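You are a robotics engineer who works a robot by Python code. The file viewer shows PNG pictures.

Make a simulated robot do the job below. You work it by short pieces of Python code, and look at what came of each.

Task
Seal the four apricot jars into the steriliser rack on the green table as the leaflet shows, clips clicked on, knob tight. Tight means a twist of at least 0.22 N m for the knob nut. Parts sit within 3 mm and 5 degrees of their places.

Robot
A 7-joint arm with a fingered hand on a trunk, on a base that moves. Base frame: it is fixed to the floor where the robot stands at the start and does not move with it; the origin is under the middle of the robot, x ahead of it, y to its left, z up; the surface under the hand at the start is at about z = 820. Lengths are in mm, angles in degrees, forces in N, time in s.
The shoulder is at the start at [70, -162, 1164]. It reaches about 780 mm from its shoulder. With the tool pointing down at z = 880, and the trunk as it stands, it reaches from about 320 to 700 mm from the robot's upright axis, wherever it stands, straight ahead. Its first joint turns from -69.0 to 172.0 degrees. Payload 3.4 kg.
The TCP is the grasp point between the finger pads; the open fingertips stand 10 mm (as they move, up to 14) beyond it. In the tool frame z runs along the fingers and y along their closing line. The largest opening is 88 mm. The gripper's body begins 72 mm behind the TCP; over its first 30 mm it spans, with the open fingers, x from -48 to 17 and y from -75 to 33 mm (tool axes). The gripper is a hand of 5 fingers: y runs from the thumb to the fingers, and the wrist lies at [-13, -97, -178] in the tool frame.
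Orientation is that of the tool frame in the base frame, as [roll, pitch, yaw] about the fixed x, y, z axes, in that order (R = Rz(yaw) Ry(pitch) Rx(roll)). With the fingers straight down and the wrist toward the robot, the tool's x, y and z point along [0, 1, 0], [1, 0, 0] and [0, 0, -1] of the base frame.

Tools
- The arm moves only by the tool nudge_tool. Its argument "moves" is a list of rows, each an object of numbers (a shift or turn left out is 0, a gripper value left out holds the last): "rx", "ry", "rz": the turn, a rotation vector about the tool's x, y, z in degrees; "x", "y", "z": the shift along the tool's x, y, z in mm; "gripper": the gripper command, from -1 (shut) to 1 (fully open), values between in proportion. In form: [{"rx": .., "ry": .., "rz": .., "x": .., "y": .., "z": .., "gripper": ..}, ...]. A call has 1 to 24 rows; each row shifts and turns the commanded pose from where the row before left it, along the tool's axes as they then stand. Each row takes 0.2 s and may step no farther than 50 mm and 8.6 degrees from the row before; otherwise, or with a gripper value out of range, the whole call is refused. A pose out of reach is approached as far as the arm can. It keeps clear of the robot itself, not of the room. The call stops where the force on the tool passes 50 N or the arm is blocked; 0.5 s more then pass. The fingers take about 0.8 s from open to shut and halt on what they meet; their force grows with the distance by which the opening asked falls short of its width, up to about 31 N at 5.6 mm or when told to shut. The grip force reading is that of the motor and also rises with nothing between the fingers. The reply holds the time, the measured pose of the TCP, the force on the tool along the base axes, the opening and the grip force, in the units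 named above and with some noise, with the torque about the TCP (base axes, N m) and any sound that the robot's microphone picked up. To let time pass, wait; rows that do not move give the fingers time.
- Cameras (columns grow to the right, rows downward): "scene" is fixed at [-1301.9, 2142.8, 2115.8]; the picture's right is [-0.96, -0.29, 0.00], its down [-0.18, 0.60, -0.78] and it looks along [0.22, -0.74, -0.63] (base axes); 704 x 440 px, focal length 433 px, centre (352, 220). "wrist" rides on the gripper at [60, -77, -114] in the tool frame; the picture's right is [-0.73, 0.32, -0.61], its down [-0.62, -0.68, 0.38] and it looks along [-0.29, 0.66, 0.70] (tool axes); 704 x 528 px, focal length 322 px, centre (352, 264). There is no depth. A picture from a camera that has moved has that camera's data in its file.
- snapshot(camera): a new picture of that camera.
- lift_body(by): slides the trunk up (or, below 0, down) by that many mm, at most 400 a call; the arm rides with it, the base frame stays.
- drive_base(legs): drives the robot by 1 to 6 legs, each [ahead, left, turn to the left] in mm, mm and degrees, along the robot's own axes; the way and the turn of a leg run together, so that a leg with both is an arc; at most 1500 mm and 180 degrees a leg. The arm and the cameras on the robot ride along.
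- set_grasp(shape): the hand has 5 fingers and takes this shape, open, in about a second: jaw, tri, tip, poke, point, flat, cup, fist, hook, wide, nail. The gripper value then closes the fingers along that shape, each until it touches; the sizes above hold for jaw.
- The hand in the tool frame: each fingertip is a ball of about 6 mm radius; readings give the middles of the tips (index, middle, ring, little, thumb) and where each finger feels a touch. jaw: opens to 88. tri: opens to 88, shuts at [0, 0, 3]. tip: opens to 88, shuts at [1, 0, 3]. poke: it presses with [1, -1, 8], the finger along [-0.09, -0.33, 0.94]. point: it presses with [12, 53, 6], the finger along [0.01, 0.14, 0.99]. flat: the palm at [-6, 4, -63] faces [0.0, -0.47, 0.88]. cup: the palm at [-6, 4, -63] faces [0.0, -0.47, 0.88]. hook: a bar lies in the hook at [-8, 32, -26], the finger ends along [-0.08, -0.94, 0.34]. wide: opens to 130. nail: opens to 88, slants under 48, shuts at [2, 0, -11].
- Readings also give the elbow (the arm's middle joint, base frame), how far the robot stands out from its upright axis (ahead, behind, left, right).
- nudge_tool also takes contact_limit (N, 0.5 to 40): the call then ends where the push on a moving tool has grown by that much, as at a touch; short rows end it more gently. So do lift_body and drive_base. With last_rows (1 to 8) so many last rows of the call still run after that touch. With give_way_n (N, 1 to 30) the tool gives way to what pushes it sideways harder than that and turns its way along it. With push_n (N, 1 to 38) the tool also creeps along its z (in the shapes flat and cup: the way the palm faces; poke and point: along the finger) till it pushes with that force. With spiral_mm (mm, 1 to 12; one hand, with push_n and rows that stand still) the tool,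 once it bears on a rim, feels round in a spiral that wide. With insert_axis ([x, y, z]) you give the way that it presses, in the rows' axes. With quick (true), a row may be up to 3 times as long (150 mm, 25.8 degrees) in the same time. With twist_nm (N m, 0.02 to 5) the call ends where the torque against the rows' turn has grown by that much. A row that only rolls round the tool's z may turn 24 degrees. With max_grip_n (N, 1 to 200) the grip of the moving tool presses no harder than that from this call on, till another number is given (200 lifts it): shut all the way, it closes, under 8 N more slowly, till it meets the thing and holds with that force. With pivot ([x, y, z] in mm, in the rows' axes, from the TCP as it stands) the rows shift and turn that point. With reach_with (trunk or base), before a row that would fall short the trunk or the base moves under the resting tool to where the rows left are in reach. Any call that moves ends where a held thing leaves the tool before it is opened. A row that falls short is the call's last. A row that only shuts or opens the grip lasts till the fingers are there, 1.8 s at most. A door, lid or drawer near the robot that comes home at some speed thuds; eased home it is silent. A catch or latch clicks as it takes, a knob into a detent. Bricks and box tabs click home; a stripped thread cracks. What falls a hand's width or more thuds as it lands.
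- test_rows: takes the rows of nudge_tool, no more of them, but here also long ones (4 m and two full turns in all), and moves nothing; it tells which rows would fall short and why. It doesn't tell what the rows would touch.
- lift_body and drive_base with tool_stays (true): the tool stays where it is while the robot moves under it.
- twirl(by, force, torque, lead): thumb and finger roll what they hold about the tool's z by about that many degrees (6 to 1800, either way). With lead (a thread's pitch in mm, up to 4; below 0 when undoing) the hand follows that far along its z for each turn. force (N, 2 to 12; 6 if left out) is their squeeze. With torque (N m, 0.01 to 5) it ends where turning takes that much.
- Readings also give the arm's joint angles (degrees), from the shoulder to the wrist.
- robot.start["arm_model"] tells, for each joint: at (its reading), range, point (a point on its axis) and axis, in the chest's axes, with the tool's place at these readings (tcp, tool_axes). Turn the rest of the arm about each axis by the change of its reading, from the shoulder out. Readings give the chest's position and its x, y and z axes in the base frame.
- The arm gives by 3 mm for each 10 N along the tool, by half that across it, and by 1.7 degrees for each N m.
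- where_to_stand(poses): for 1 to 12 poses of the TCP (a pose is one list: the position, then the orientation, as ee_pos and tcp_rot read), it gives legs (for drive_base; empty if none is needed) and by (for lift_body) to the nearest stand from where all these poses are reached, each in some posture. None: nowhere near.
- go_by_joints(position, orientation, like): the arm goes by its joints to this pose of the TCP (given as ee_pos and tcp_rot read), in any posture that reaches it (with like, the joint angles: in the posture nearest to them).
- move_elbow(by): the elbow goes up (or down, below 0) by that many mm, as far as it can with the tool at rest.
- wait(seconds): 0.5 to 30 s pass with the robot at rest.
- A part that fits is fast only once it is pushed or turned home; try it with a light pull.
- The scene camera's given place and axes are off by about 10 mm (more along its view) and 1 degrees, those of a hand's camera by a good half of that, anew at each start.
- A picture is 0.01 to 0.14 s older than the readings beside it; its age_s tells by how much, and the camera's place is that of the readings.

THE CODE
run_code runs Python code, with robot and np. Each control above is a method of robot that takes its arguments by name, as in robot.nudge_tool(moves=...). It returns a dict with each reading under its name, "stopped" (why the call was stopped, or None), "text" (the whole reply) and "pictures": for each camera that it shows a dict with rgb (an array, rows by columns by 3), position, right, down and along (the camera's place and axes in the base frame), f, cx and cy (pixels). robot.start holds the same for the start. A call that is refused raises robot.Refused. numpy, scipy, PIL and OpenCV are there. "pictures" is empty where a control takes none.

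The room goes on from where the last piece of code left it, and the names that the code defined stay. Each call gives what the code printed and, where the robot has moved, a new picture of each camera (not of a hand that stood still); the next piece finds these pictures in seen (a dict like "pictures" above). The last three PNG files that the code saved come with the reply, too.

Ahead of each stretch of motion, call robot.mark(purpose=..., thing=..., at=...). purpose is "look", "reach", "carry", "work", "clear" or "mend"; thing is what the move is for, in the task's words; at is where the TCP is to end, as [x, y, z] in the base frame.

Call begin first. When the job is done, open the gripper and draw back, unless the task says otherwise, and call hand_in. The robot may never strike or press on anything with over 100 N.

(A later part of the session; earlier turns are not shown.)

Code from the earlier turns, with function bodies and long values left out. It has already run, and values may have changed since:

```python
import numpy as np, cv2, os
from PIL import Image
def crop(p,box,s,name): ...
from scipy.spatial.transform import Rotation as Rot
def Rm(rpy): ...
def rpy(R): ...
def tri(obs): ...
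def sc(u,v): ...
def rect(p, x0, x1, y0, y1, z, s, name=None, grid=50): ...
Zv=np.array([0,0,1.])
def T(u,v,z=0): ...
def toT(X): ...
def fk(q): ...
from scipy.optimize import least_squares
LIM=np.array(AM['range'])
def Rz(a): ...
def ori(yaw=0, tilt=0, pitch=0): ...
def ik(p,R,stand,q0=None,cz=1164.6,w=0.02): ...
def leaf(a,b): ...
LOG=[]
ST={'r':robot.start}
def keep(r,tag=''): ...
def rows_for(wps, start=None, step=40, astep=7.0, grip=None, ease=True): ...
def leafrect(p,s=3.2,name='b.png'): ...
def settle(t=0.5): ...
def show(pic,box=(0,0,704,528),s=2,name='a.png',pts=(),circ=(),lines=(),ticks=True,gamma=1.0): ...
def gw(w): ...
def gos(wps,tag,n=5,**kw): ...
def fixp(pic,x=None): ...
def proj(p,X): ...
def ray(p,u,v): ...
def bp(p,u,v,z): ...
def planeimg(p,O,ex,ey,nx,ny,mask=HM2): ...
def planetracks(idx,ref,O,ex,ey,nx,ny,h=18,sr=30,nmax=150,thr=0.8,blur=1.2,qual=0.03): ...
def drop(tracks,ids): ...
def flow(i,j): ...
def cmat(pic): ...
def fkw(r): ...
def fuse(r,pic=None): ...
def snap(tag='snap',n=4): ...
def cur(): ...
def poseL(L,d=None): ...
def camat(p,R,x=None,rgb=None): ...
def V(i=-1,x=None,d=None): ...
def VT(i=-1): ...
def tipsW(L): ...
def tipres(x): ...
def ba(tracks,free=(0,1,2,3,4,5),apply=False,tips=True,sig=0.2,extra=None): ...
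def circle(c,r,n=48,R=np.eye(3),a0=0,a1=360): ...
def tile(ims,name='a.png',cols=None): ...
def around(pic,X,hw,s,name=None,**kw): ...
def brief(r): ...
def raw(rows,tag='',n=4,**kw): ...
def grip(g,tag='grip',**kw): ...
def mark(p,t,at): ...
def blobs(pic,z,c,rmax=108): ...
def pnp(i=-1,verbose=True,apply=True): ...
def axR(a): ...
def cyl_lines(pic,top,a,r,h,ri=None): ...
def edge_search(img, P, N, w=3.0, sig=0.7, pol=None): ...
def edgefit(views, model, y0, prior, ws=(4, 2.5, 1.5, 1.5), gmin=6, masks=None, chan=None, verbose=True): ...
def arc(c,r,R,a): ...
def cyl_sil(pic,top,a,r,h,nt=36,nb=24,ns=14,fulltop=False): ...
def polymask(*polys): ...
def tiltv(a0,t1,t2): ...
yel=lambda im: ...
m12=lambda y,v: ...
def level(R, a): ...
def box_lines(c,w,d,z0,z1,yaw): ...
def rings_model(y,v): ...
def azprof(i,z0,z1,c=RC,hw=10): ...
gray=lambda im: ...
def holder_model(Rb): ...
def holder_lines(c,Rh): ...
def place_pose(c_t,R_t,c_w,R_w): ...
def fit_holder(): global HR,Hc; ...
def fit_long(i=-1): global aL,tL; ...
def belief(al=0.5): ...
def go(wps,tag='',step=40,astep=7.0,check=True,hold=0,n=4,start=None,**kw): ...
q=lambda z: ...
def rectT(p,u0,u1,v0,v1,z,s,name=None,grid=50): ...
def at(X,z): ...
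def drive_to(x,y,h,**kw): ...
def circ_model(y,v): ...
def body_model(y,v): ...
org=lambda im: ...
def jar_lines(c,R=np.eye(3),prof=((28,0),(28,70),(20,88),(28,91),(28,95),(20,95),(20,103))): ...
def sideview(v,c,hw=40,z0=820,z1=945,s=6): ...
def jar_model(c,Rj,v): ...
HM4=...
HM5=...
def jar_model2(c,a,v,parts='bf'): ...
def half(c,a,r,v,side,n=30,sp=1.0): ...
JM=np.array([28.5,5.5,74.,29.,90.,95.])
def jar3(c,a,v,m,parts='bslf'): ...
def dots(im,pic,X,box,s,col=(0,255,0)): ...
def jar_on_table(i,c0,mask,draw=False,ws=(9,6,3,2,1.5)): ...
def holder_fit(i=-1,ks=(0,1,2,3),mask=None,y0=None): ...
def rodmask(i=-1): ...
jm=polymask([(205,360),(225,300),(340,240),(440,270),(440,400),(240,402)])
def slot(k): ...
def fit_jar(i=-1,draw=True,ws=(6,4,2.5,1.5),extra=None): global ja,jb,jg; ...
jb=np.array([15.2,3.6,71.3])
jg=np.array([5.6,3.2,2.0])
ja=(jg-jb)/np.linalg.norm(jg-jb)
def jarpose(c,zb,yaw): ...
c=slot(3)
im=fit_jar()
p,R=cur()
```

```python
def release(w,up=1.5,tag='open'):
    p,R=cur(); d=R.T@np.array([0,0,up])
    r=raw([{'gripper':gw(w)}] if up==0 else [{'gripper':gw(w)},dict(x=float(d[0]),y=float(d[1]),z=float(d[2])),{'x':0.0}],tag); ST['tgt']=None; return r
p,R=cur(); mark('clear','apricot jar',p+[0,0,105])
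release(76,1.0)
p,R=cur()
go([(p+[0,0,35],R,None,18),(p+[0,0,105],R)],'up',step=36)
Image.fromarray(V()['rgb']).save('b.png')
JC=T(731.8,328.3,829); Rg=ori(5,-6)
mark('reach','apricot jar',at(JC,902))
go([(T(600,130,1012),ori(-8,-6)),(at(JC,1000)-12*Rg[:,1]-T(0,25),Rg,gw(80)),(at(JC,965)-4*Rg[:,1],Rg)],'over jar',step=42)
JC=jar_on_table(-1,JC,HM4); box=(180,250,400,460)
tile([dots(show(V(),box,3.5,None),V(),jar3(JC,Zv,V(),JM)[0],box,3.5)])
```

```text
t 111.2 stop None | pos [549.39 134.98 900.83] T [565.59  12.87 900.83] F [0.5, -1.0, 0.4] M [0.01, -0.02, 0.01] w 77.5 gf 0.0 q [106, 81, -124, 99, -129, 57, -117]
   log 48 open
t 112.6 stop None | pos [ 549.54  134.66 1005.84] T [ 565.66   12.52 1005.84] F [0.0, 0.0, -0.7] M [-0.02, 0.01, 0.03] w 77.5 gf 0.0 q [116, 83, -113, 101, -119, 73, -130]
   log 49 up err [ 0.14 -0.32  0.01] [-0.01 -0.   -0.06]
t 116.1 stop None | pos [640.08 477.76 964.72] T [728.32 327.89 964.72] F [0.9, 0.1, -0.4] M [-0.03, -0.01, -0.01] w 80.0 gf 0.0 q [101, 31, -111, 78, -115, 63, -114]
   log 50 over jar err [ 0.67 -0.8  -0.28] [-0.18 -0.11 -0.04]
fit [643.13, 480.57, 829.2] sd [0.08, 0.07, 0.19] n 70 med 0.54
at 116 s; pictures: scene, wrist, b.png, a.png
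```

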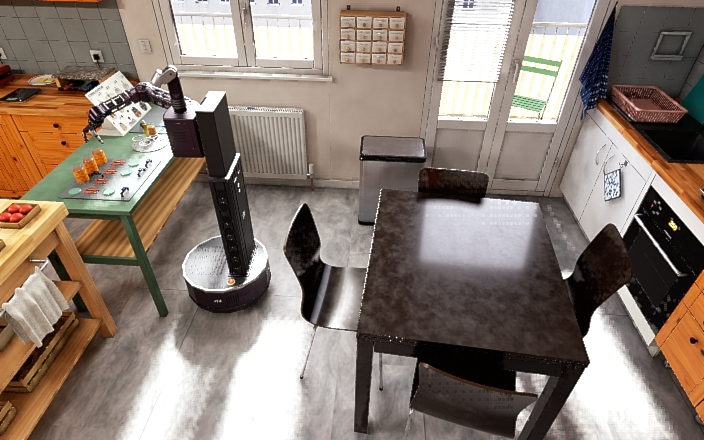

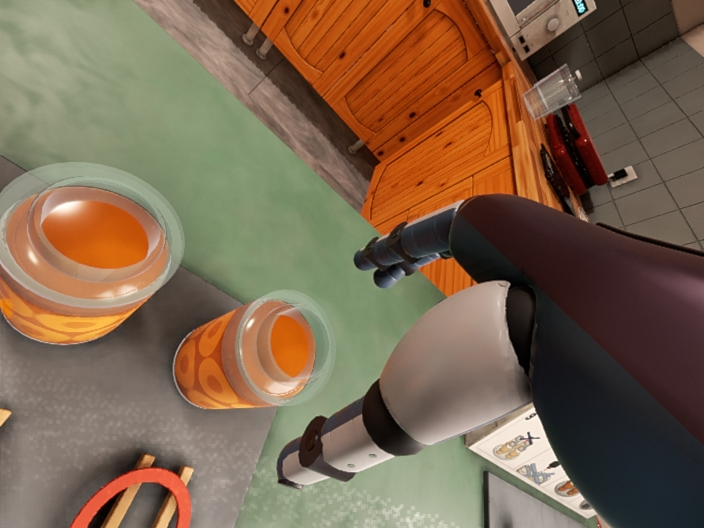

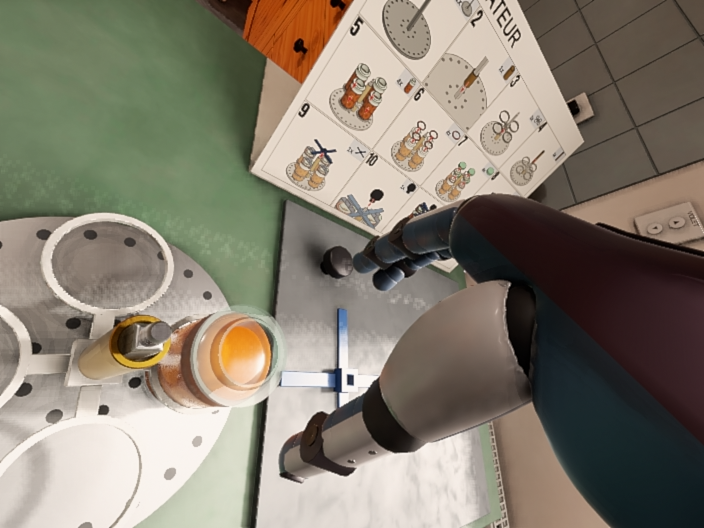

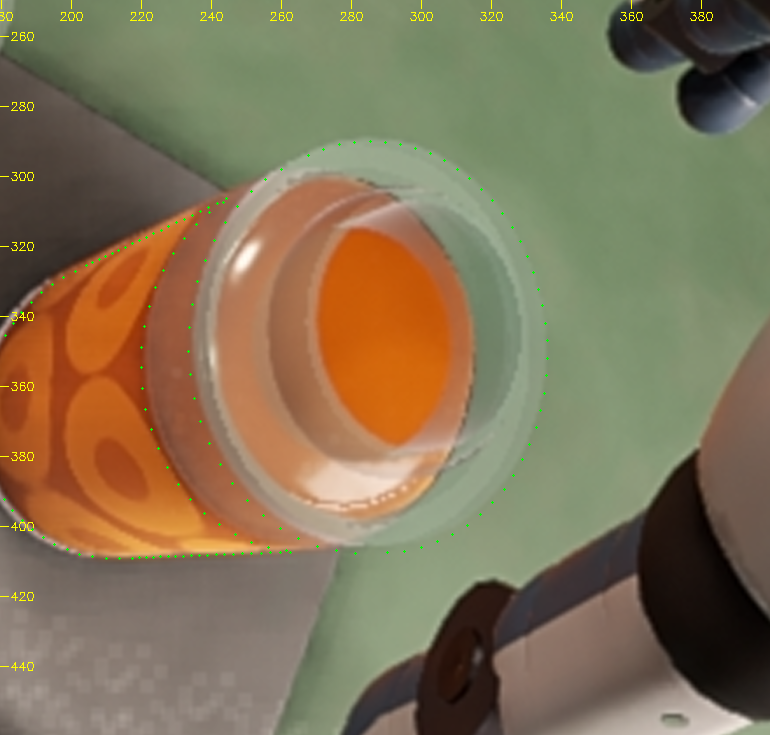

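```python
def jar_down(JC,yaw):
    Rg=ori(yaw,-6); hx=np.cross(Rg[:,1],-Zv); pg=at(JC,903)-1.0*Rg[:,1]-0.5*hx
    mark('reach','apricot jar',pg)
    go([(pg+[0,0,38],Rg),(pg+[0,0,8],Rg,None,16),(pg,Rg,None,8)],'at jar',step=25)
    y=jar_on_table(-1,JC,HM4); p,R=cur(); print('jar axis at tip height, tool',R.T@(at(y,900)-p)); return y
def jar_close(JC):
    global jb,ja,jg
    r=grip(-1,'grip jar',max_grip_n=22); ST['tgt']=None
    p,R=cur(); y=jar_on_table(-1,JC+R@np.array([2,1.5,0]),HM5,ws=(12,9,6,3,2,1.5)); jb=R.T@(y-p); ja=R.T@Zv; jg=jb+70*ja; print('grip point',jg)
    return fit_jar()
JC=jar_down(JC,5)
```

```text
t 117.3 stop None | pos [642.75 479.85 903.24] T [731.37 329.36 903.24] F [-0.1, 0.6, -0.2] M [-0.01, 0.01, -0.01] w 80.0 gf 0.0 q [94, 30, -113, 75, -121, 58, -110]
   log 51 at jar err [ 0.57 -0.13  0.24] [-0.2  -0.12 -0.11]
fit [644.01, 481.39, 829.1] sd [0.06, 0.06, 0.18] n 61 med 0.23
jar axis at tip height, tool [1.77 1.38 3.07]
at 117 s; pictures: scene, wrist
```

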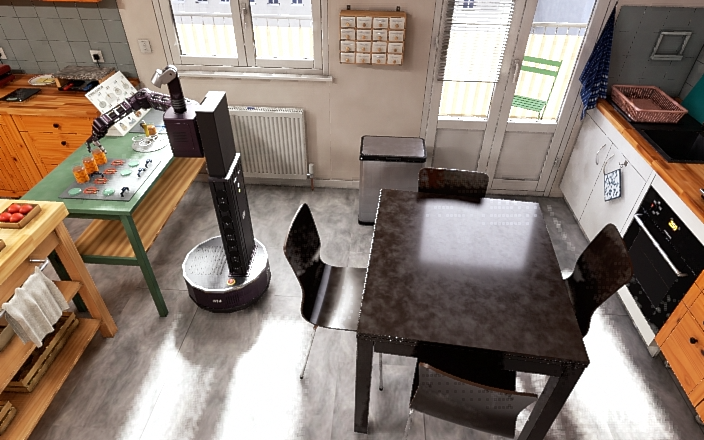

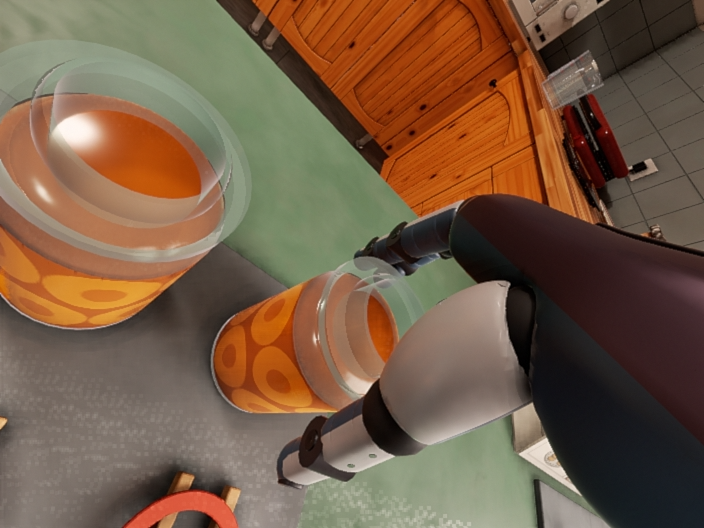

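```python
im0=jar_close(JC)
mark('carry','apricot jar',at(slot(0),902))
p,R=cur(); c=slot(0)
wps=[(p+[0,0,12],R,None,6),(p+[0,0,45],R,None,18),jarpose(T(690,200),900,-30),jarpose(c+T(12,12),900,-58),(*jarpose(c,876,-60),None,14)]
print(robot.test_rows(moves=rows_for(wps+[jarpose(c,829,-60)]))['text'])
go(wps,'jar over ring',step=36)
pnp(); im=fit_jar()
HY=holder_fit(mask=HM5|rodmask()|jm); print(slot(0))
tile([im0,im]); show(V(),(0,100,560,528),2.5,'b.png',lines=holder_lines(HY[:3],Rz(HY[3])));
```

```text
t 118.9 stop None | pos [642.29 479.82 903.21] T [730.91 329.43 903.21] F [-0.3, 0.2, 0.2] M [-0.02, 0.03, 0.02] w 52.0 gf 21.9 q [94, 30, -113, 75, -120, 58, -110]
    mean force : [0.11, -0.02, -0.15]
    touch : [[6.3, 30.0, 4.1], [-5.2, 30.0, 3.4], None, None, [1.0, -27.4, 1.4]]
   log 52 grip jar
   tips [[7.2, 33.9, 3.1], [-8.8, 32.5, 2.2], [-20.8, -5.4, -48.8], [-29.9, -6.6, -53.4], [0.8, -30.8, 2.6]]
fit [643.68, 481.43, 829.13] sd [0.07, 0.06, 0.18] n 57 med 0.28
grip point [1.92 1.52 3.89]
fit [1.9, 1.91, 3.34, 0.47, 0.61] sd [0.07, 0.12, 0.25, 0.07, 0.07] n 94 med 0.32
jar bottom tool [10.01  1.08 72.86] axis [ -6.63   0.68 -56.91] | world [643.28 482.01 829.69] [ 0.64 -0.41 57.29]
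every row is in reach
fingertips at the last pose, as now bent (base frame): [[613.0, 191.0, 897.0], [599.0, 185.0, 899.0], [573.0, 216.0, 951.0], [566.0, 212.0, 957.0], [574.0, 244.0, 899.0]]
t 122.8 stop None | pos [589.82 217.08 948.16] T [622.82  84.27 948.16] F [-0.1, 0.1, -2.7] M [0.02, 0.0, -0.02] w 45.0 gf 22.1 q [116, 48, -140, 84, -105, 80, -71]
    touch : [[6.1, 30.3, 2.6], [-7.1, 29.7, 2.2], None, None, [-0.6, -27.4, 3.7]]
   log 53 jar over ring err [ 0.39 -0.68 -1.36] [ 0.06 -0.11 -0.14]
pnp n 8 d [-0.72 -0.11  0.84  0.03 -0.03 -0.01] med 0.15 max 0.4
fit [1.79, 1.65, 3.13, -1.23, -0.47] sd [0.07, 0.12, 0.24, 0.06, 0.08] n 90 med 0.25
jar bottom tool [ 8.4   1.39 72.82] axis [ -5.41   0.21 -57.04] | world [590.33 215.08 875.72] [ 0.7   0.93 57.29]
fit [533.35, 196.7, 863.65, 18.44] sd [0.07, 0.1, 0.16, 0.07] n 75 med 0.21
[592.1  216.29 829.3 ]
at 123 s; pictures: scene, wrist, a.png, b.png
```

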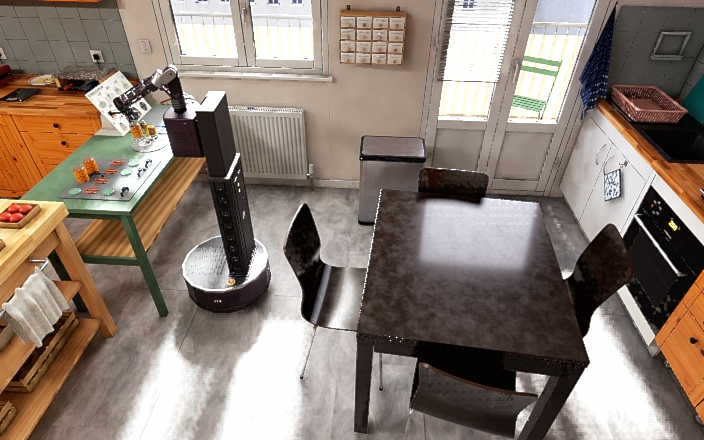

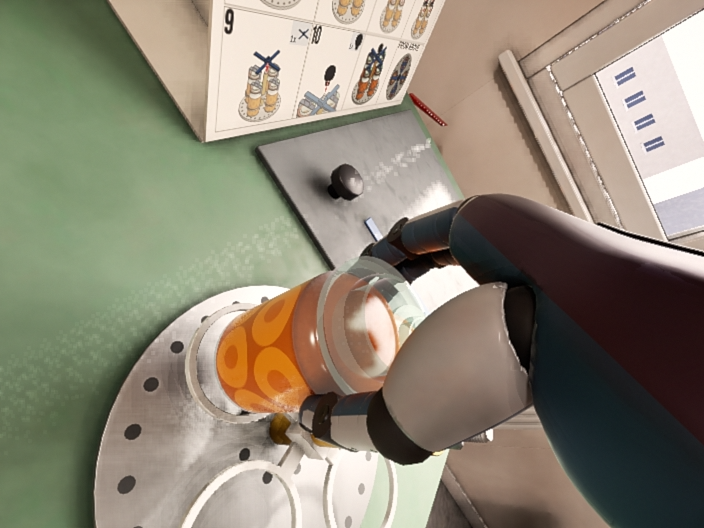

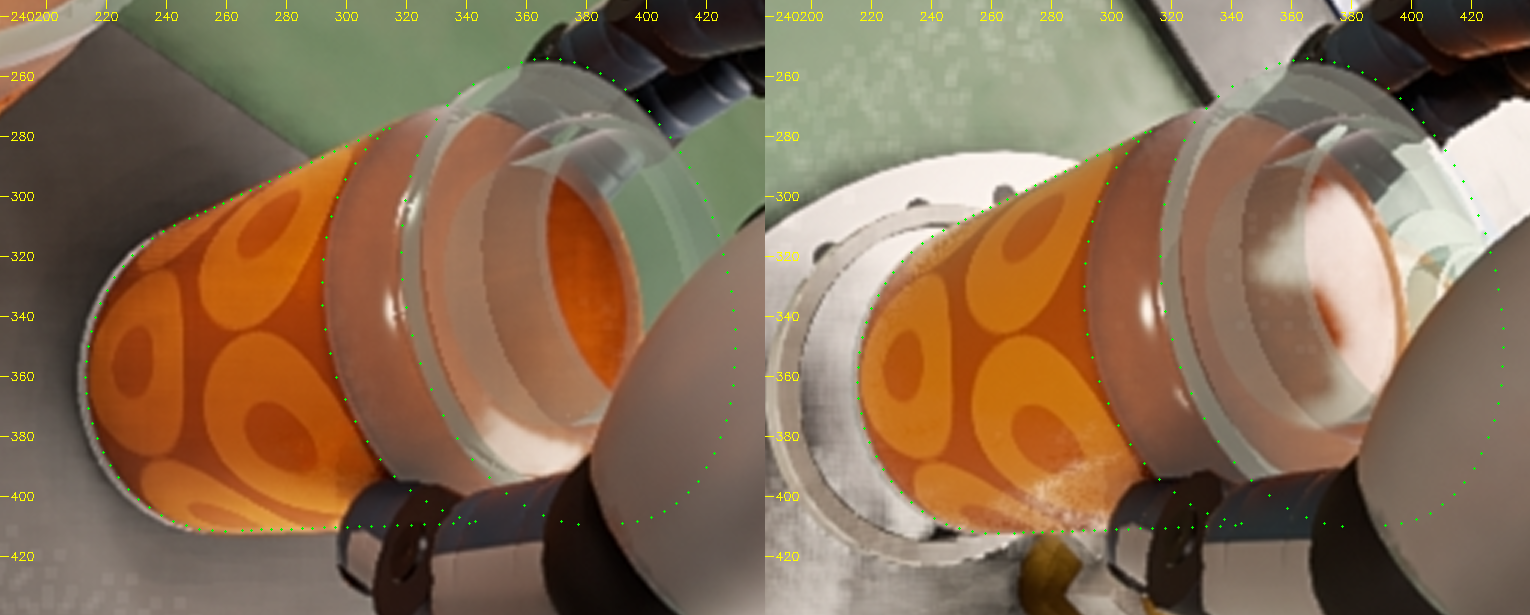

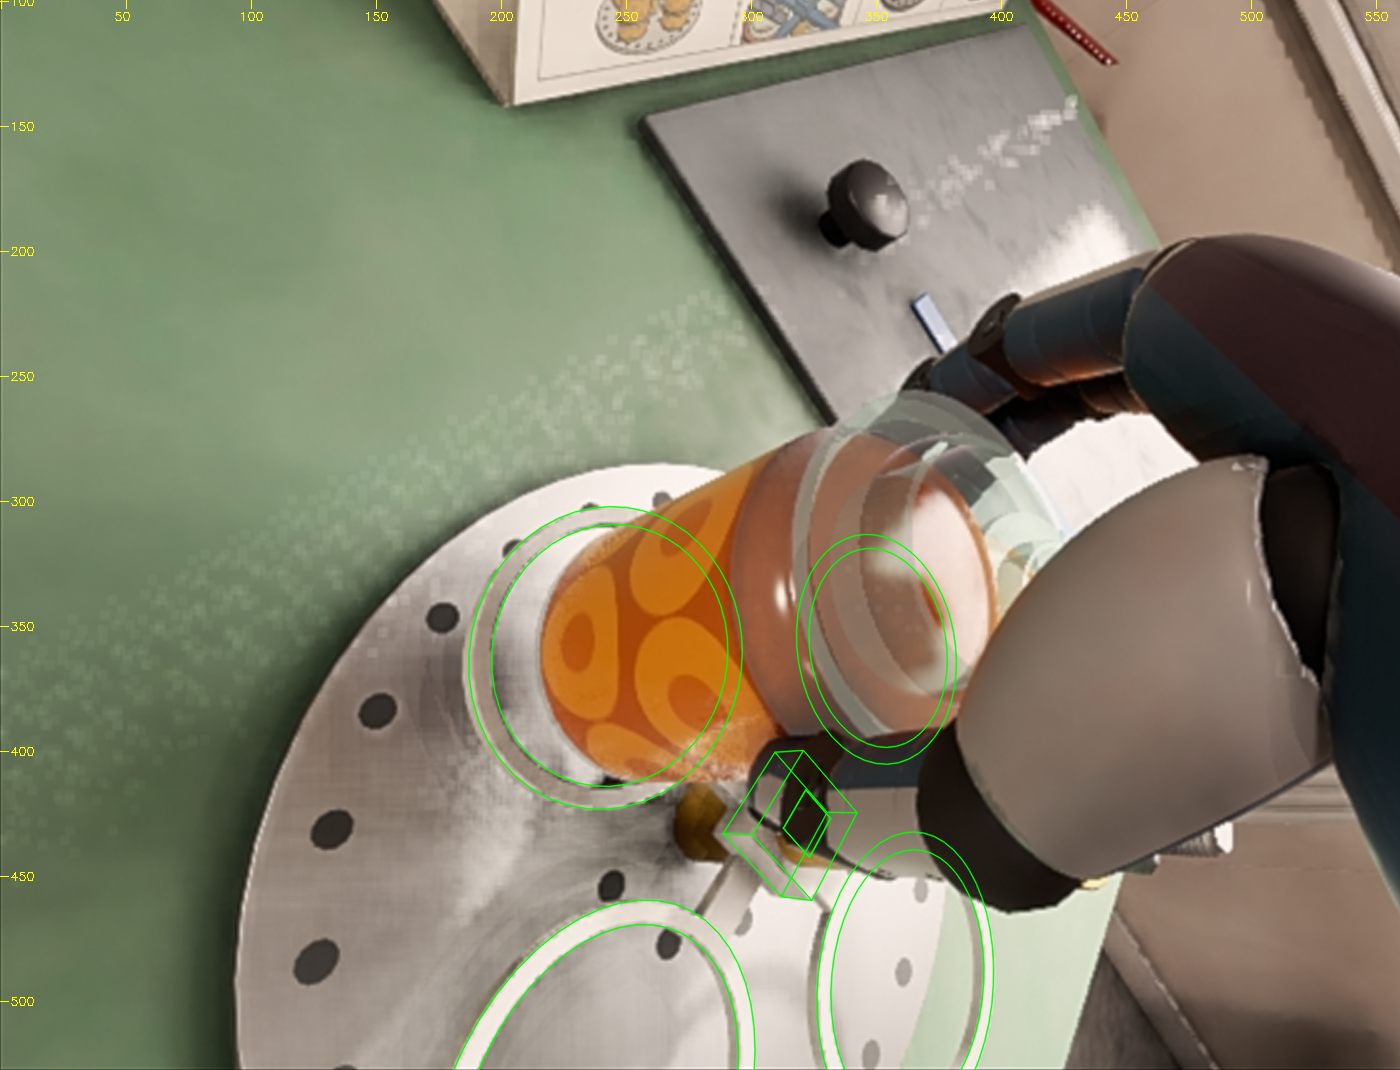

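```python
def jar_insert(k,yaw):
    c=slot(k)
    r=go([jarpose(c,869,yaw),(*jarpose(c,857,yaw),None,3),(*jarpose(c,833,yaw),None,6),(*jarpose(c,826.8,yaw),None,2.1)],'jar down',step=4,contact_limit=5,hold=2)
    pnp(); im=fit_jar(); print('slot',c); tile([im]); return r
jar_insert(0,-60);
```

```text
t 126.3 stop stopped in row 14: the force on the tool changed by as much as was asked; the commanded pose now lies on the row's line, as far along as the tool got | pos [591.14 217.16 903.49] T [624.13  84.07 903.49] F [0.4, -0.5, -1.1] M [0.07, 0.01, 0.04] w 44.9 gf 21.7 q [110, 47, -139, 83, -107, 75, -67]
    touch : [[7.0, 30.0, 2.9], [-6.9, 30.1, 3.0], None, None, [-0.5, -27.3, 3.4]]
    stopped in row 14 : the force on the tool changed by as much as was asked; the commanded pose now lies on the row's line, as far along as the tool got
   log 54 jar down err [1.15 0.17 3.4 ] [ 0.13  0.35 -0.08]
pnp n 5 d [-1.14 -0.29 -0.08  0.03 -0.01 -0.06] med 0.05 max 0.1
fit [1.82, 1.66, 3.02, 0.5, 0.01] sd [0.07, 0.12, 0.24, 0.07, 0.08] n 88 med 0.3
jar bottom tool [ 9.04  1.39 72.65] axis [ -5.91   0.22 -56.99] | world [592.25 216.7  830.22] [-0.09 -0.41 57.3 ]
slot [592.1  216.29 829.3 ]
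at 126 s; pictures: scene, wrist, a.png
```

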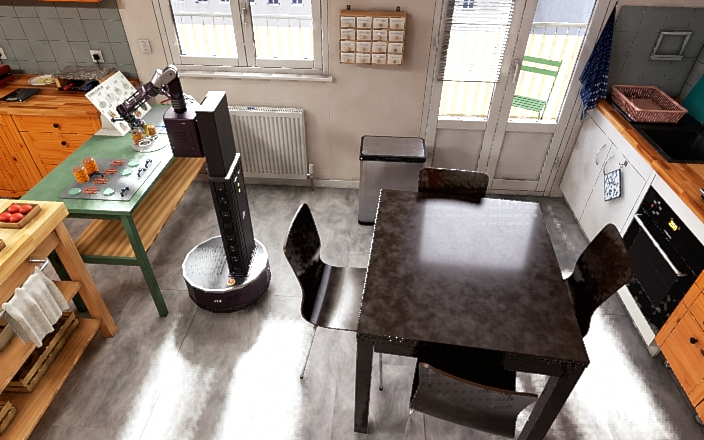

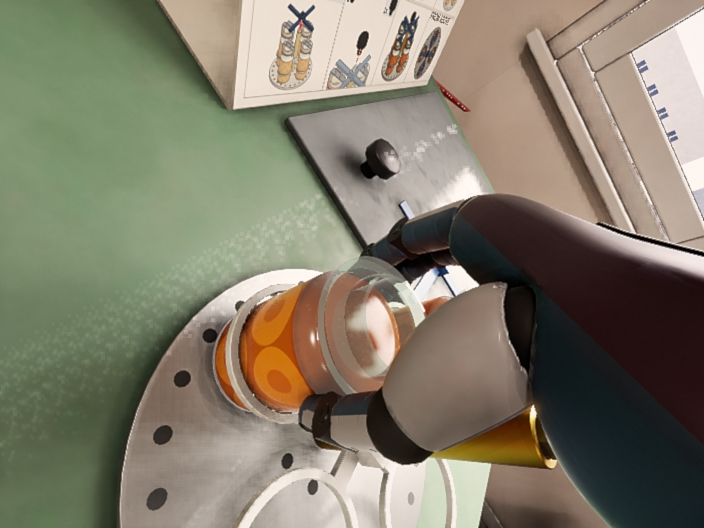

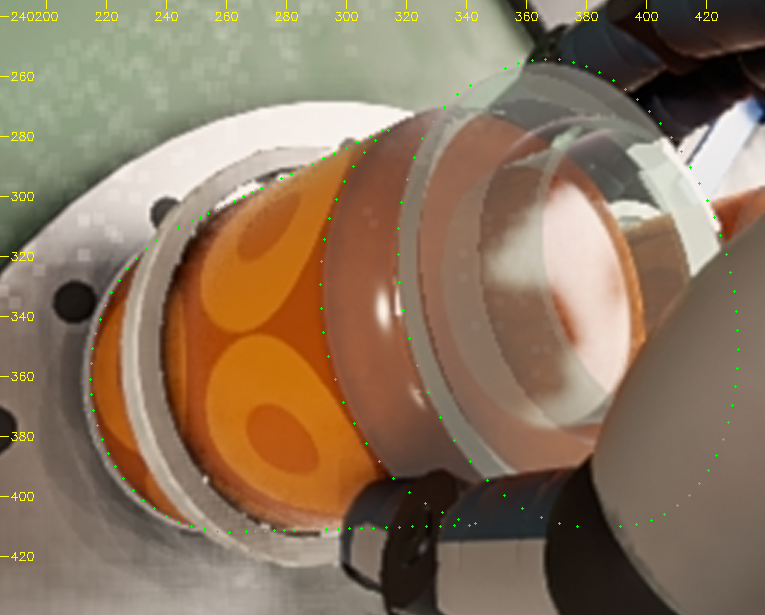

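```python
p,R=cur(); mark('clear','apricot jar',p+[0,0,48])
release(76,0.5)
p,R=cur()
go([(p+[0,0,25],R,None,14),(p+[0,0,50],R)],'up',step=25)
Image.fromarray(V()['rgb']).save('b.png')
J2=jar_on_table(50,T(733,422,829),HM4); print(toT(J2))
JC=J2; Rg=ori(12,-6)
mark('reach','apricot jar',at(JC,902))
go([(T(660,160,985),ori(-45,-6)),(at(JC,985)-8*Rg[:,1]-T(0,30),Rg,gw(80)),(at(JC,960)-3*Rg[:,1],Rg)],'over jar',step=42)
JC=jar_on_table(-1,JC,HM4); box=(160,250,400,460)
tile([dots(show(V(),box,3.5,None),V(),jar3(JC,Zv,V(),JM)[0],box,3.5)])
```

```text
t 128.0 stop None | pos [591.37 217.28 903.25] T [624.38  84.14 903.25] F [-1.3, -0.5, 0.4] M [0.01, 0.02, 0.03] w 74.9 gf 0.0 q [109, 47, -139, 82, -107, 75, -67]
    touch : [None, None, [-20.7, 5.4, -26.9], None, None]
   log 55 open
t 129.2 stop None | pos [591.43 217.86 952.86] T [624.56  84.69 952.86] F [-0.1, -0.3, -0.1] M [0.0, -0.02, -0.01] w 74.8 gf 0.1 q [116, 49, -138, 84, -105, 80, -71]
   log 56 up err [ 0.06  0.58 -0.39] [ 0.1  -0.03 -0.02]
fit [623.3, 571.02, 829.04] sd [0.09, 0.05, 0.2] n 48 med 0.29
[732.11 422.57 829.04]
t 132.4 stop None | pos [620.97 570.21 958.31] T [729.67 422.29 958.31] F [0.0, -0.8, 0.0] M [-0.01, 0.0, 0.03] w 81.1 gf 0.0 q [104, 17, -120, 73, -108, 56, -112]
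   log 57 over jar err [ 0.6  -0.18 -1.69] [0.19 0.01 0.11]
fit [623.04, 572.1, 829.15] sd [0.08, 0.07, 0.19] n 68 med 0.37
at 132 s; pictures: scene, wrist, b.png, a.png
```

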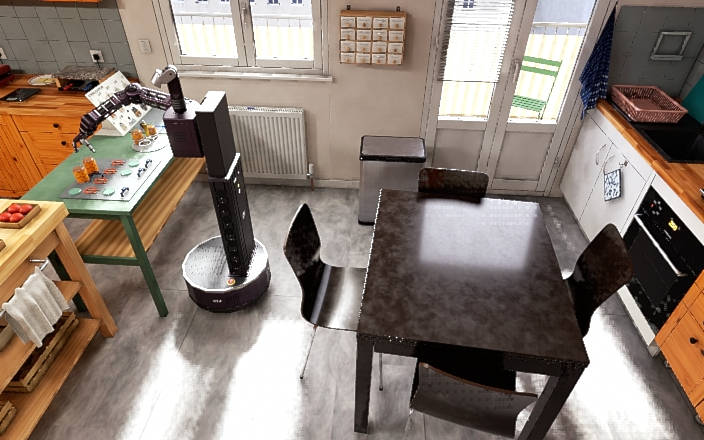

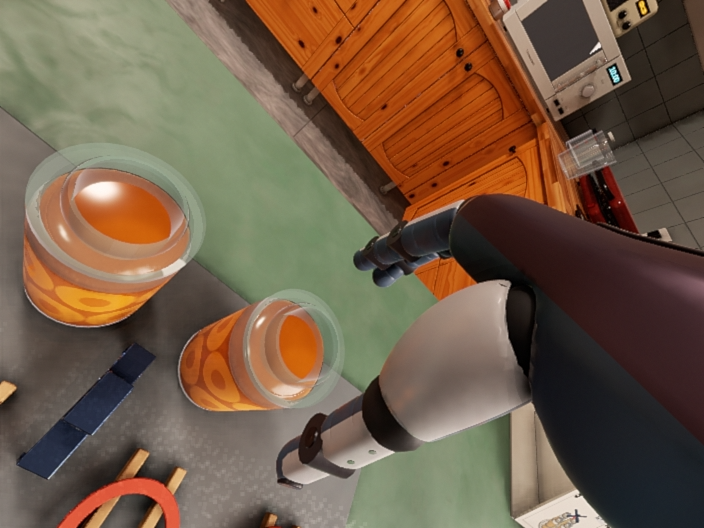

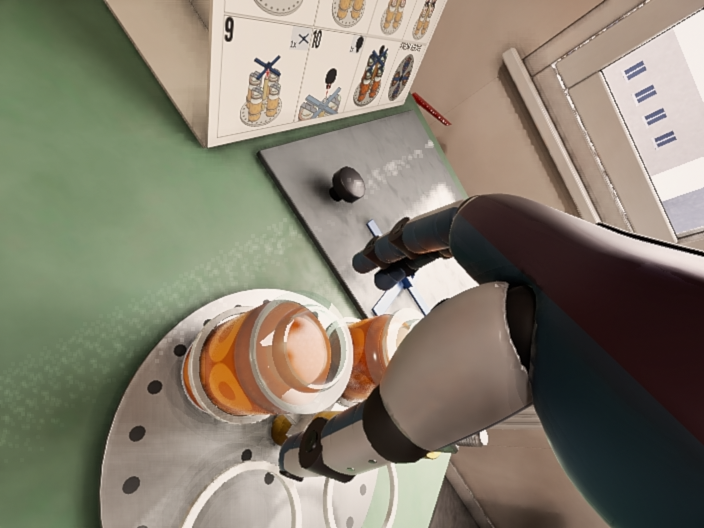

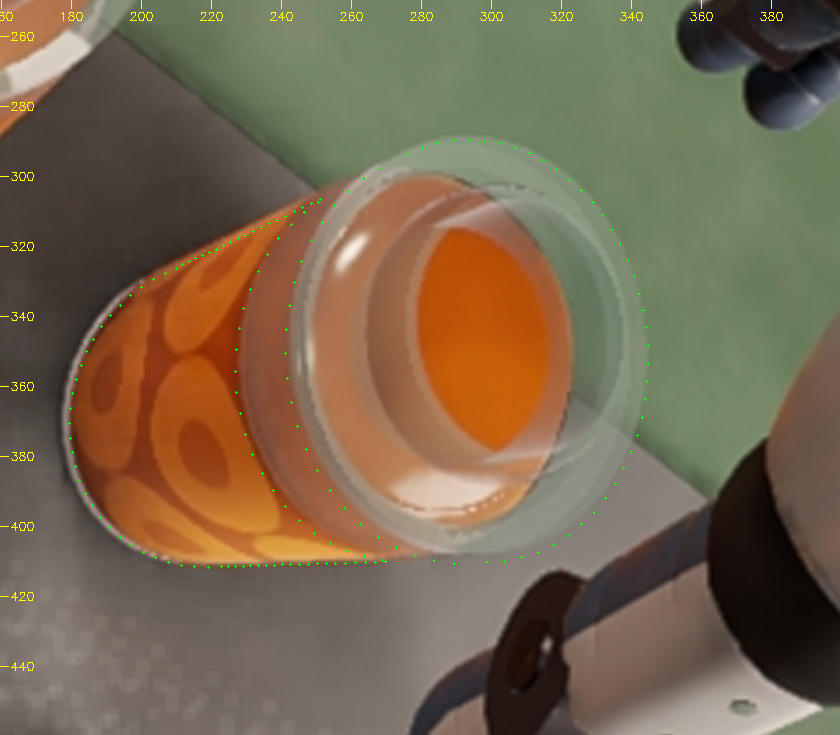

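```python
def jar_pick(JC,yaw):
    y=jar_down(JC,yaw); p,R=cur(); off=R.T@(at(y,900)-p); o=ST['obs'][0][2].sum()
    assert np.linalg.norm(off[:2]-[1,1])<3.5 and o>45 and np.linalg.norm(y[:2]-JC[:2])<3,(off,o)
    return jar_close(y)
im0=jar_pick(JC,12)
c=slot(2); mark('carry','apricot jar',at(c,902))
p,R=cur()
wps=[(p+[0,0,12],R,None,6),(p+[-6,-4,60],R,None,20),jarpose(T(640,340),905,-10),jarpose(T(492,170),900,-52),jarpose(c+T(-6,8),893,-58),(*jarpose(c,876,-58),None,12)]
print(robot.test_rows(moves=rows_for(wps+[jarpose(c,829,-58)]))['text'])
go(wps,'jar over ring',step=38)
pnp(); im=fit_jar()
HY=holder_fit(mask=HM5|rodmask()|jm,ks=(1,2)); print(slot(2))
tile([im0,im]); show(V(),(0,100,560,528),2.5,'b.png',lines=holder_lines(HY[:3],Rz(HY[3])));
```

```text
t 133.6 stop None | pos [621.73 571.68 904.55] T [730.73 423.56 904.55] F [-0.1, 0.6, 0.3] M [0.0, 0.0, 0.05] w 81.1 gf 0.0 q [98, 16, -122, 71, -113, 53, -108]
   log 58 at jar err [-0.44  0.27  1.55] [-0.22 -0.05 -0.01]
fit [623.7, 572.87, 829.05] sd [0.07, 0.06, 0.18] n 59 med 0.23
jar axis at tip height, tool [1.24 2.17 4.44]
t 135.6 stop None | pos [621.46 571.57 904.46] T [730.44 423.51 904.46] F [0.5, -0.4, 0.3] M [0.0, 0.05, -0.02] w 47.0 gf 22.1 q [98, 16, -122, 71, -113, 53, -108]
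    mean force : [0.25, -0.03, 0.29]
    touch : [[6.8, 29.7, 4.4], [-7.7, 28.4, 2.4], None, None, [0.0, -27.9, 3.4]]
   log 59 grip jar
   tips [[8.1, 32.7, 3.5], [-8.9, 33.1, 3.5], [-20.8, -5.8, -51.1], [-29.6, -7.4, -56.2], [-0.2, -29.9, 2.7]]
fit [623.08, 572.83, 829.08] sd [0.08, 0.06, 0.18] n 58 med 0.3
grip point [1.47 1.85 5.24]
fit [1.47, 2.04, 4.63, 0.42, 0.52] sd [0.07, 0.12, 0.25, 0.07, 0.07] n 94 med 0.37
jar bottom tool [ 9.55  1.43 74.16] axis [ -6.61   0.5  -56.91] | world [622.53 573.3  829.7 ] [ 0.6 -0.3 57.3]
would fall short: row 15, 16, 17, 18 (row 15: joint 3, 6 at its end (1 is at the shoulder); short by 24.0 mm and 4.0 degrees; another posture of the arm reaches the last pose; with reach_with the robot looks for a place from which the rows are in reach)
fingertips at the last pose, as now bent (base frame): [[497.0, 154.0, 899.0], [483.0, 146.0, 901.0], [457.0, 176.0, 956.0], [449.0, 172.0, 962.0], [457.0, 204.0, 899.0]]
TEST: would fall short: row 15, 16, 17, 18 (row 15: joint 3, 6 at its end (1 is at the shoulder); short by 24.0 mm and 4.0 degrees; another posture of the arm reaches the last pose; with reach_with the robot looks for a place from which the rows are in reach)
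fingertips at the last pose, as now bent (base frame): [[497.0, 154.0, 946.0], [483.0, 146.0, 948.0], [457.0, 176.0, 1003.0], [449.0, 172.0, 1009.0], [457.0, 204.0, 946.0]]
Traceback (most recent call last):
  File "code70", line 11, in <module>
    go(wps,'jar over ring',step=38)
    ~~^^^^^^^^^^^^^^^^^^^^^^^^^^^^^
  File "code48", line 13, in go
    if 'every row is in reach' not in t['text']: print('TEST:',t['text']); raise RuntimeError('rows fall short')
                                                                           ^^^^^^^^^^^^^^^^^^^^^^^^^^^^^^^^^^^^^
RuntimeError: rows fall short
at 136 s; pictures: scene, wrist
```

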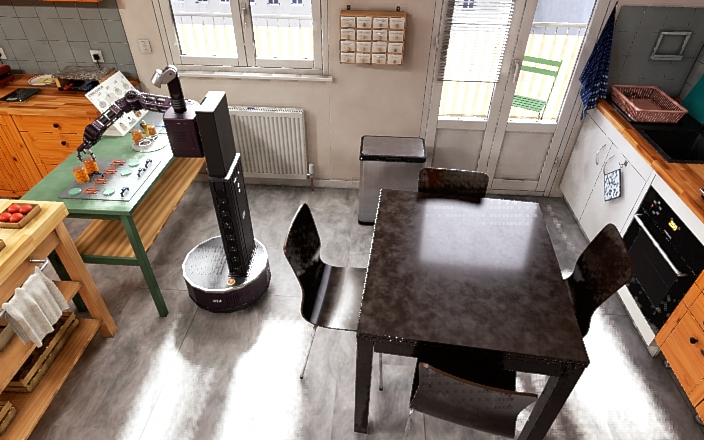

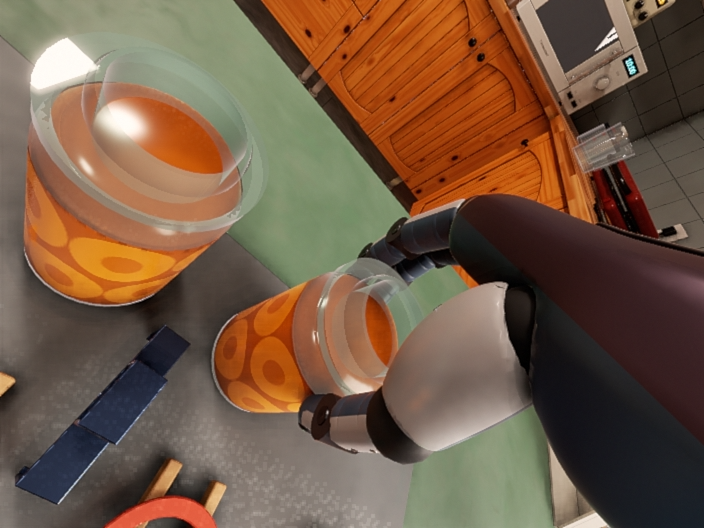

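```python
for ym,yf in ((-30,-55),(-28,-50),(-25,-45)):
    wps=[(p+[0,0,12],R,None,6),(p+[-6,-4,60],R,None,20),jarpose(T(640,340),900,-2),jarpose(T(497,175),890,ym),jarpose(c+T(-6,8),886,yf),(*jarpose(c,875,yf),None,12)]
    print(ym,yf,robot.test_rows(moves=rows_for(wps+[jarpose(c,829,yf),jarpose(c,880,yf)],step=38))['text'].split('\n')[0])
```

```text
Traceback (most recent call last):
  File "code71", line 4, in <module>
    print(ym,yf,robot.test_rows(moves=rows_for(wps+[jarpose(c,829,yf),jarpose(c,880,yf)],step=38))['text'].split('\n')[0])
                ~~~~~~~~~~~~~~~^^^^^^^^^^^^^^^^^^^^^^^^^^^^^^^^^^^^^^^^^^^^^^^^^^^^^^^^^^^^^^^^^^^
Refused: the rows must be a list of 1 to 24 entries
at 136 s; pictures: none, as the robot has not moved
```

```python
def test(wps,start=None):
    rows=rows_for([(w[0],w[1]) for w in wps],start=start,step=400,astep=170,ease=False)
    return robot.test_rows(moves=rows)['text'].split('\n')[0]
for ym,yf in ((-30,-55),(-28,-50),(-25,-45)):
    wps=[(p+[0,0,12],R,None,6),(p+[-6,-4,60],R,None,20),jarpose(T(640,340),900,-2),jarpose(T(497,175),890,ym),jarpose(c+T(-6,8),886,yf),(*jarpose(c,875,yf),None,12)]
    print(ym,yf,test(wps+[jarpose(c,829,yf),jarpose(c,880,yf)]))
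```

```text
-30 -55 would fall short: row 4, 5, 6, 7, 8 (row 4: joint 3, 6 at its end (1 is at the shoulder); short by 24.0 mm and 3.0 degrees; another posture of the arm reaches the last pose; with reach_with the robot looks for a place from which the rows are in reach)
-28 -50 would fall short: row 4, 5, 6, 7, 8 (row 4: joint 3, 6 at its end (1 is at the shoulder); short by 22.0 mm and 3.0 degrees; another posture of the arm reaches the last pose; with reach_with the robot looks for a place from which the rows are in reach)
-25 -45 would fall short: row 4, 5, 6, 7, 8 (row 4: joint 3, 6 at its end (1 is at the shoulder); short by 16.0 mm and 2.0 degrees; another posture of the arm reaches the last pose; with reach_with the robot looks for a place from which the rows are in reach)
at 136 s; pictures: scene, wrist
```

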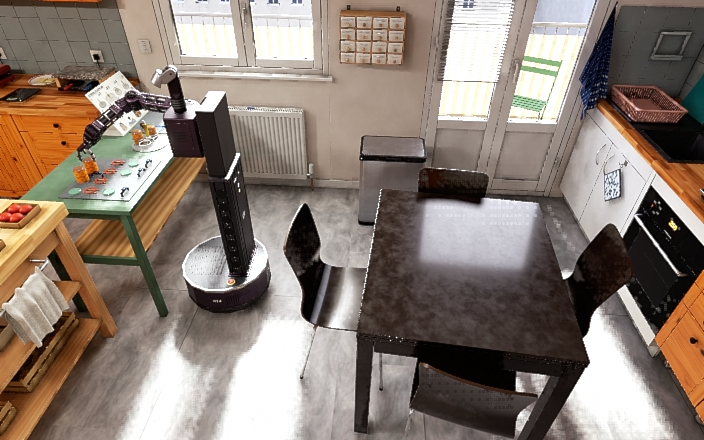

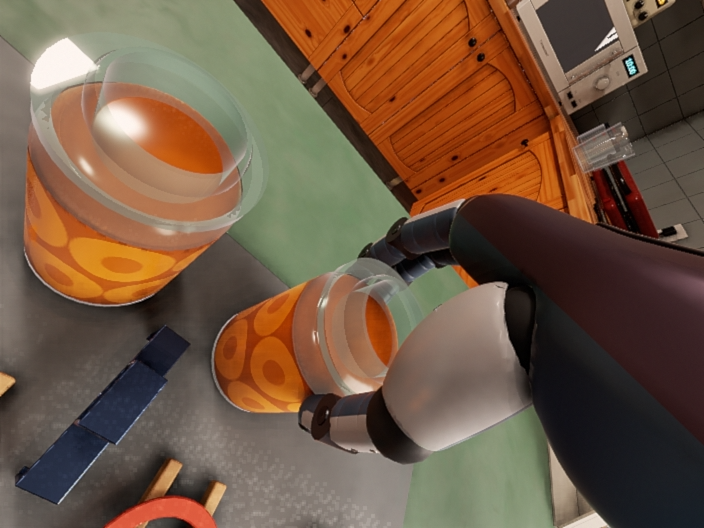

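```python
def ik2(p,R,stand,cz=1164.6,seeds=None):
    x,y,h=stand; Rb=Rz(h); pc=Rb.T@(np.array(p)-[x,y,cz]); Rc=Rb.T@R
    # analytic sweep over elbow swivel is replaced by a smooth max-margin solve
    best=(-99,None)
    lo,hi=LIM.T
    for q0 in (seeds or [[104,30,-118,90,-115,60,-100],[110,80,-122,100,-120,60,-120]]):
        def res(q):
            pp,RR,_,_=fk(q); m=np.minimum(q-lo,hi-q)
            return np.r_[(pc-pp)*1.0,Rot.from_matrix(Rc@RR.T).as_rotvec(degrees=True)*5,0.5*np.exp(-np.clip(m,-30,99)/10)]
        s=least_squares(res,q0,max_nfev=40); q=s.x; e=np.linalg.norm(s.fun[:6]); m=np.minimum(q-lo,hi-q).min() if e<1 else -90
        if m>best[0]: best=(m,q)
        if m>10: break
    return best
stand=tuple(ST['r']['robot x, y, heading'])
for cz in (1164,1234,1294):
    print(cz,'S2 tilt-6',[(yaw,round(ik2(at(slot(2),955),ori(yaw,-6),stand,cz)[0])) for yaw in (-55,-40,-25,-10,19)],'S1',[(yaw,round(ik2(at(slot(1),955),ori(yaw,-6),stand,cz)[0])) for yaw in (-25,0,10,20)],
      'J3',round(ik2(T(733,517,903),ori(25,-6),stand,cz)[0]),'R4',round(ik2(T(642,611,842),ori(40,0),stand,cz)[0]),'L4',round(ik2(T(720,618,838),ori(40,0),stand,cz)[0]),'L1',round(ik2(T(547,328,838),ori(12,0),stand,cz)[0]))
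```

```text
1164 S2 tilt-6 [(-55, -7), (-40, -4), (-25, 1), (-10, 13), (19, 16)] S1 [(-25, 5), (0, 16), (10, 22), (20, 28)] J3 28 R4 26 L4 9 L1 13
1234 S2 tilt-6 [(-55, -1), (-40, 3), (-25, 10), (-10, 21), (19, 30)] S1 [(-25, 9), (0, 23), (10, 28), (20, 31)] J3 26 R4 23 L4 -90 L1 3
1294 S2 tilt-6 [(-55, 5), (-40, 9), (-25, 15), (-10, 14), (19, 27)] S1 [(-25, 13), (0, 16), (10, 19), (20, 25)] J3 19 R4 17 L4 -90 L1 -4
at 136 s; pictures: none, as the robot has not moved
```

```python
mark('carry','apricot jar',at(c,902))
r=robot.lift_body(by=50); ST['r']=r; ST['tgt']=None; snap('lifted'); brief(r)
im0=fit_jar()
p,R=cur(); yf=-27
wps=[jarpose(T(680,385),895,6),jarpose(T(540,200),890,-8),jarpose(T(492,135),888,-18),jarpose(c+T(-5,8),886,yf),(*jarpose(c,875,yf),None,12)]
print(test(wps+[jarpose(c,829,yf),jarpose(c,880,yf)]))
go(wps,'jar over ring',step=38)
pnp(); im=fit_jar()
HY=holder_fit(mask=HM5|rodmask()|jm,ks=(1,2)); print(slot(2))
tile([im0,im]); show(V(),(0,100,560,528),2.5,'b.png',lines=holder_lines(HY[:3],Rz(HY[3])));
```

```text
t 136.8 stop None | pos [621.32 571.85 953.52] T [730.36 423.82 953.52] F [0.1, 0.0, -3.3] M [0.01, 0.02, -0.01] w 45.7 gf 22.4 q [99, 15, -123, 71, -112, 52, -108]
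    touch : [[7.1, 30.1, 4.6], [-6.8, 29.2, 3.3], None, None, [0.6, -26.7, 2.9]]
fit [1.85, 1.67, 4.12, -0.38, -0.28] sd [0.07, 0.11, 0.24, 0.06, 0.07] n 94 med 0.33
jar bottom tool [ 9.47  1.4  73.7 ] axis [ -6.24   0.22 -56.96] | world [622.37 573.54 879.22] [ 0.24  0.02 57.3 ]
every row is in reach
t 141.1 stop None | pos [471.53 177.36 950.52] T [498.74  71.1  950.52] F [-0.2, 0.0, -3.6] M [0.0, 0.02, 0.0] w 45.2 gf 22.1 q [116, 86, -134, 122, -137, 76, -92]
    touch : [[7.4, 30.0, 3.6], [-6.8, 28.0, 2.8], None, None, [1.3, -27.9, 3.8]]
   log 61 jar over ring err [-0.93  0.73  1.23] [ 0.29  0.   -0.21]
pnp n 7 d [-0.48 -0.87 -0.41  0.01  0.01 -0.02] med 0.1 max 0.18
fit [2.19, 1.4, 3.97, -0.42, -0.3] sd [0.07, 0.11, 0.23, 0.06, 0.07] n 93 med 0.26
jar bottom tool [ 9.29  1.5  73.61] axis [ -5.82  -0.08 -57.  ] | world [473.19 177.16 875.93] [-0.07  0.21 57.3 ]
fit [533.2, 196.6, 863.4, 17.43] sd [0.06, 0.06, 0.15, 0.06] n 94 med 0.35
[474.11 178.05 829.3 ]
at 141 s; pictures: scene, wrist, a.png, b.png
```

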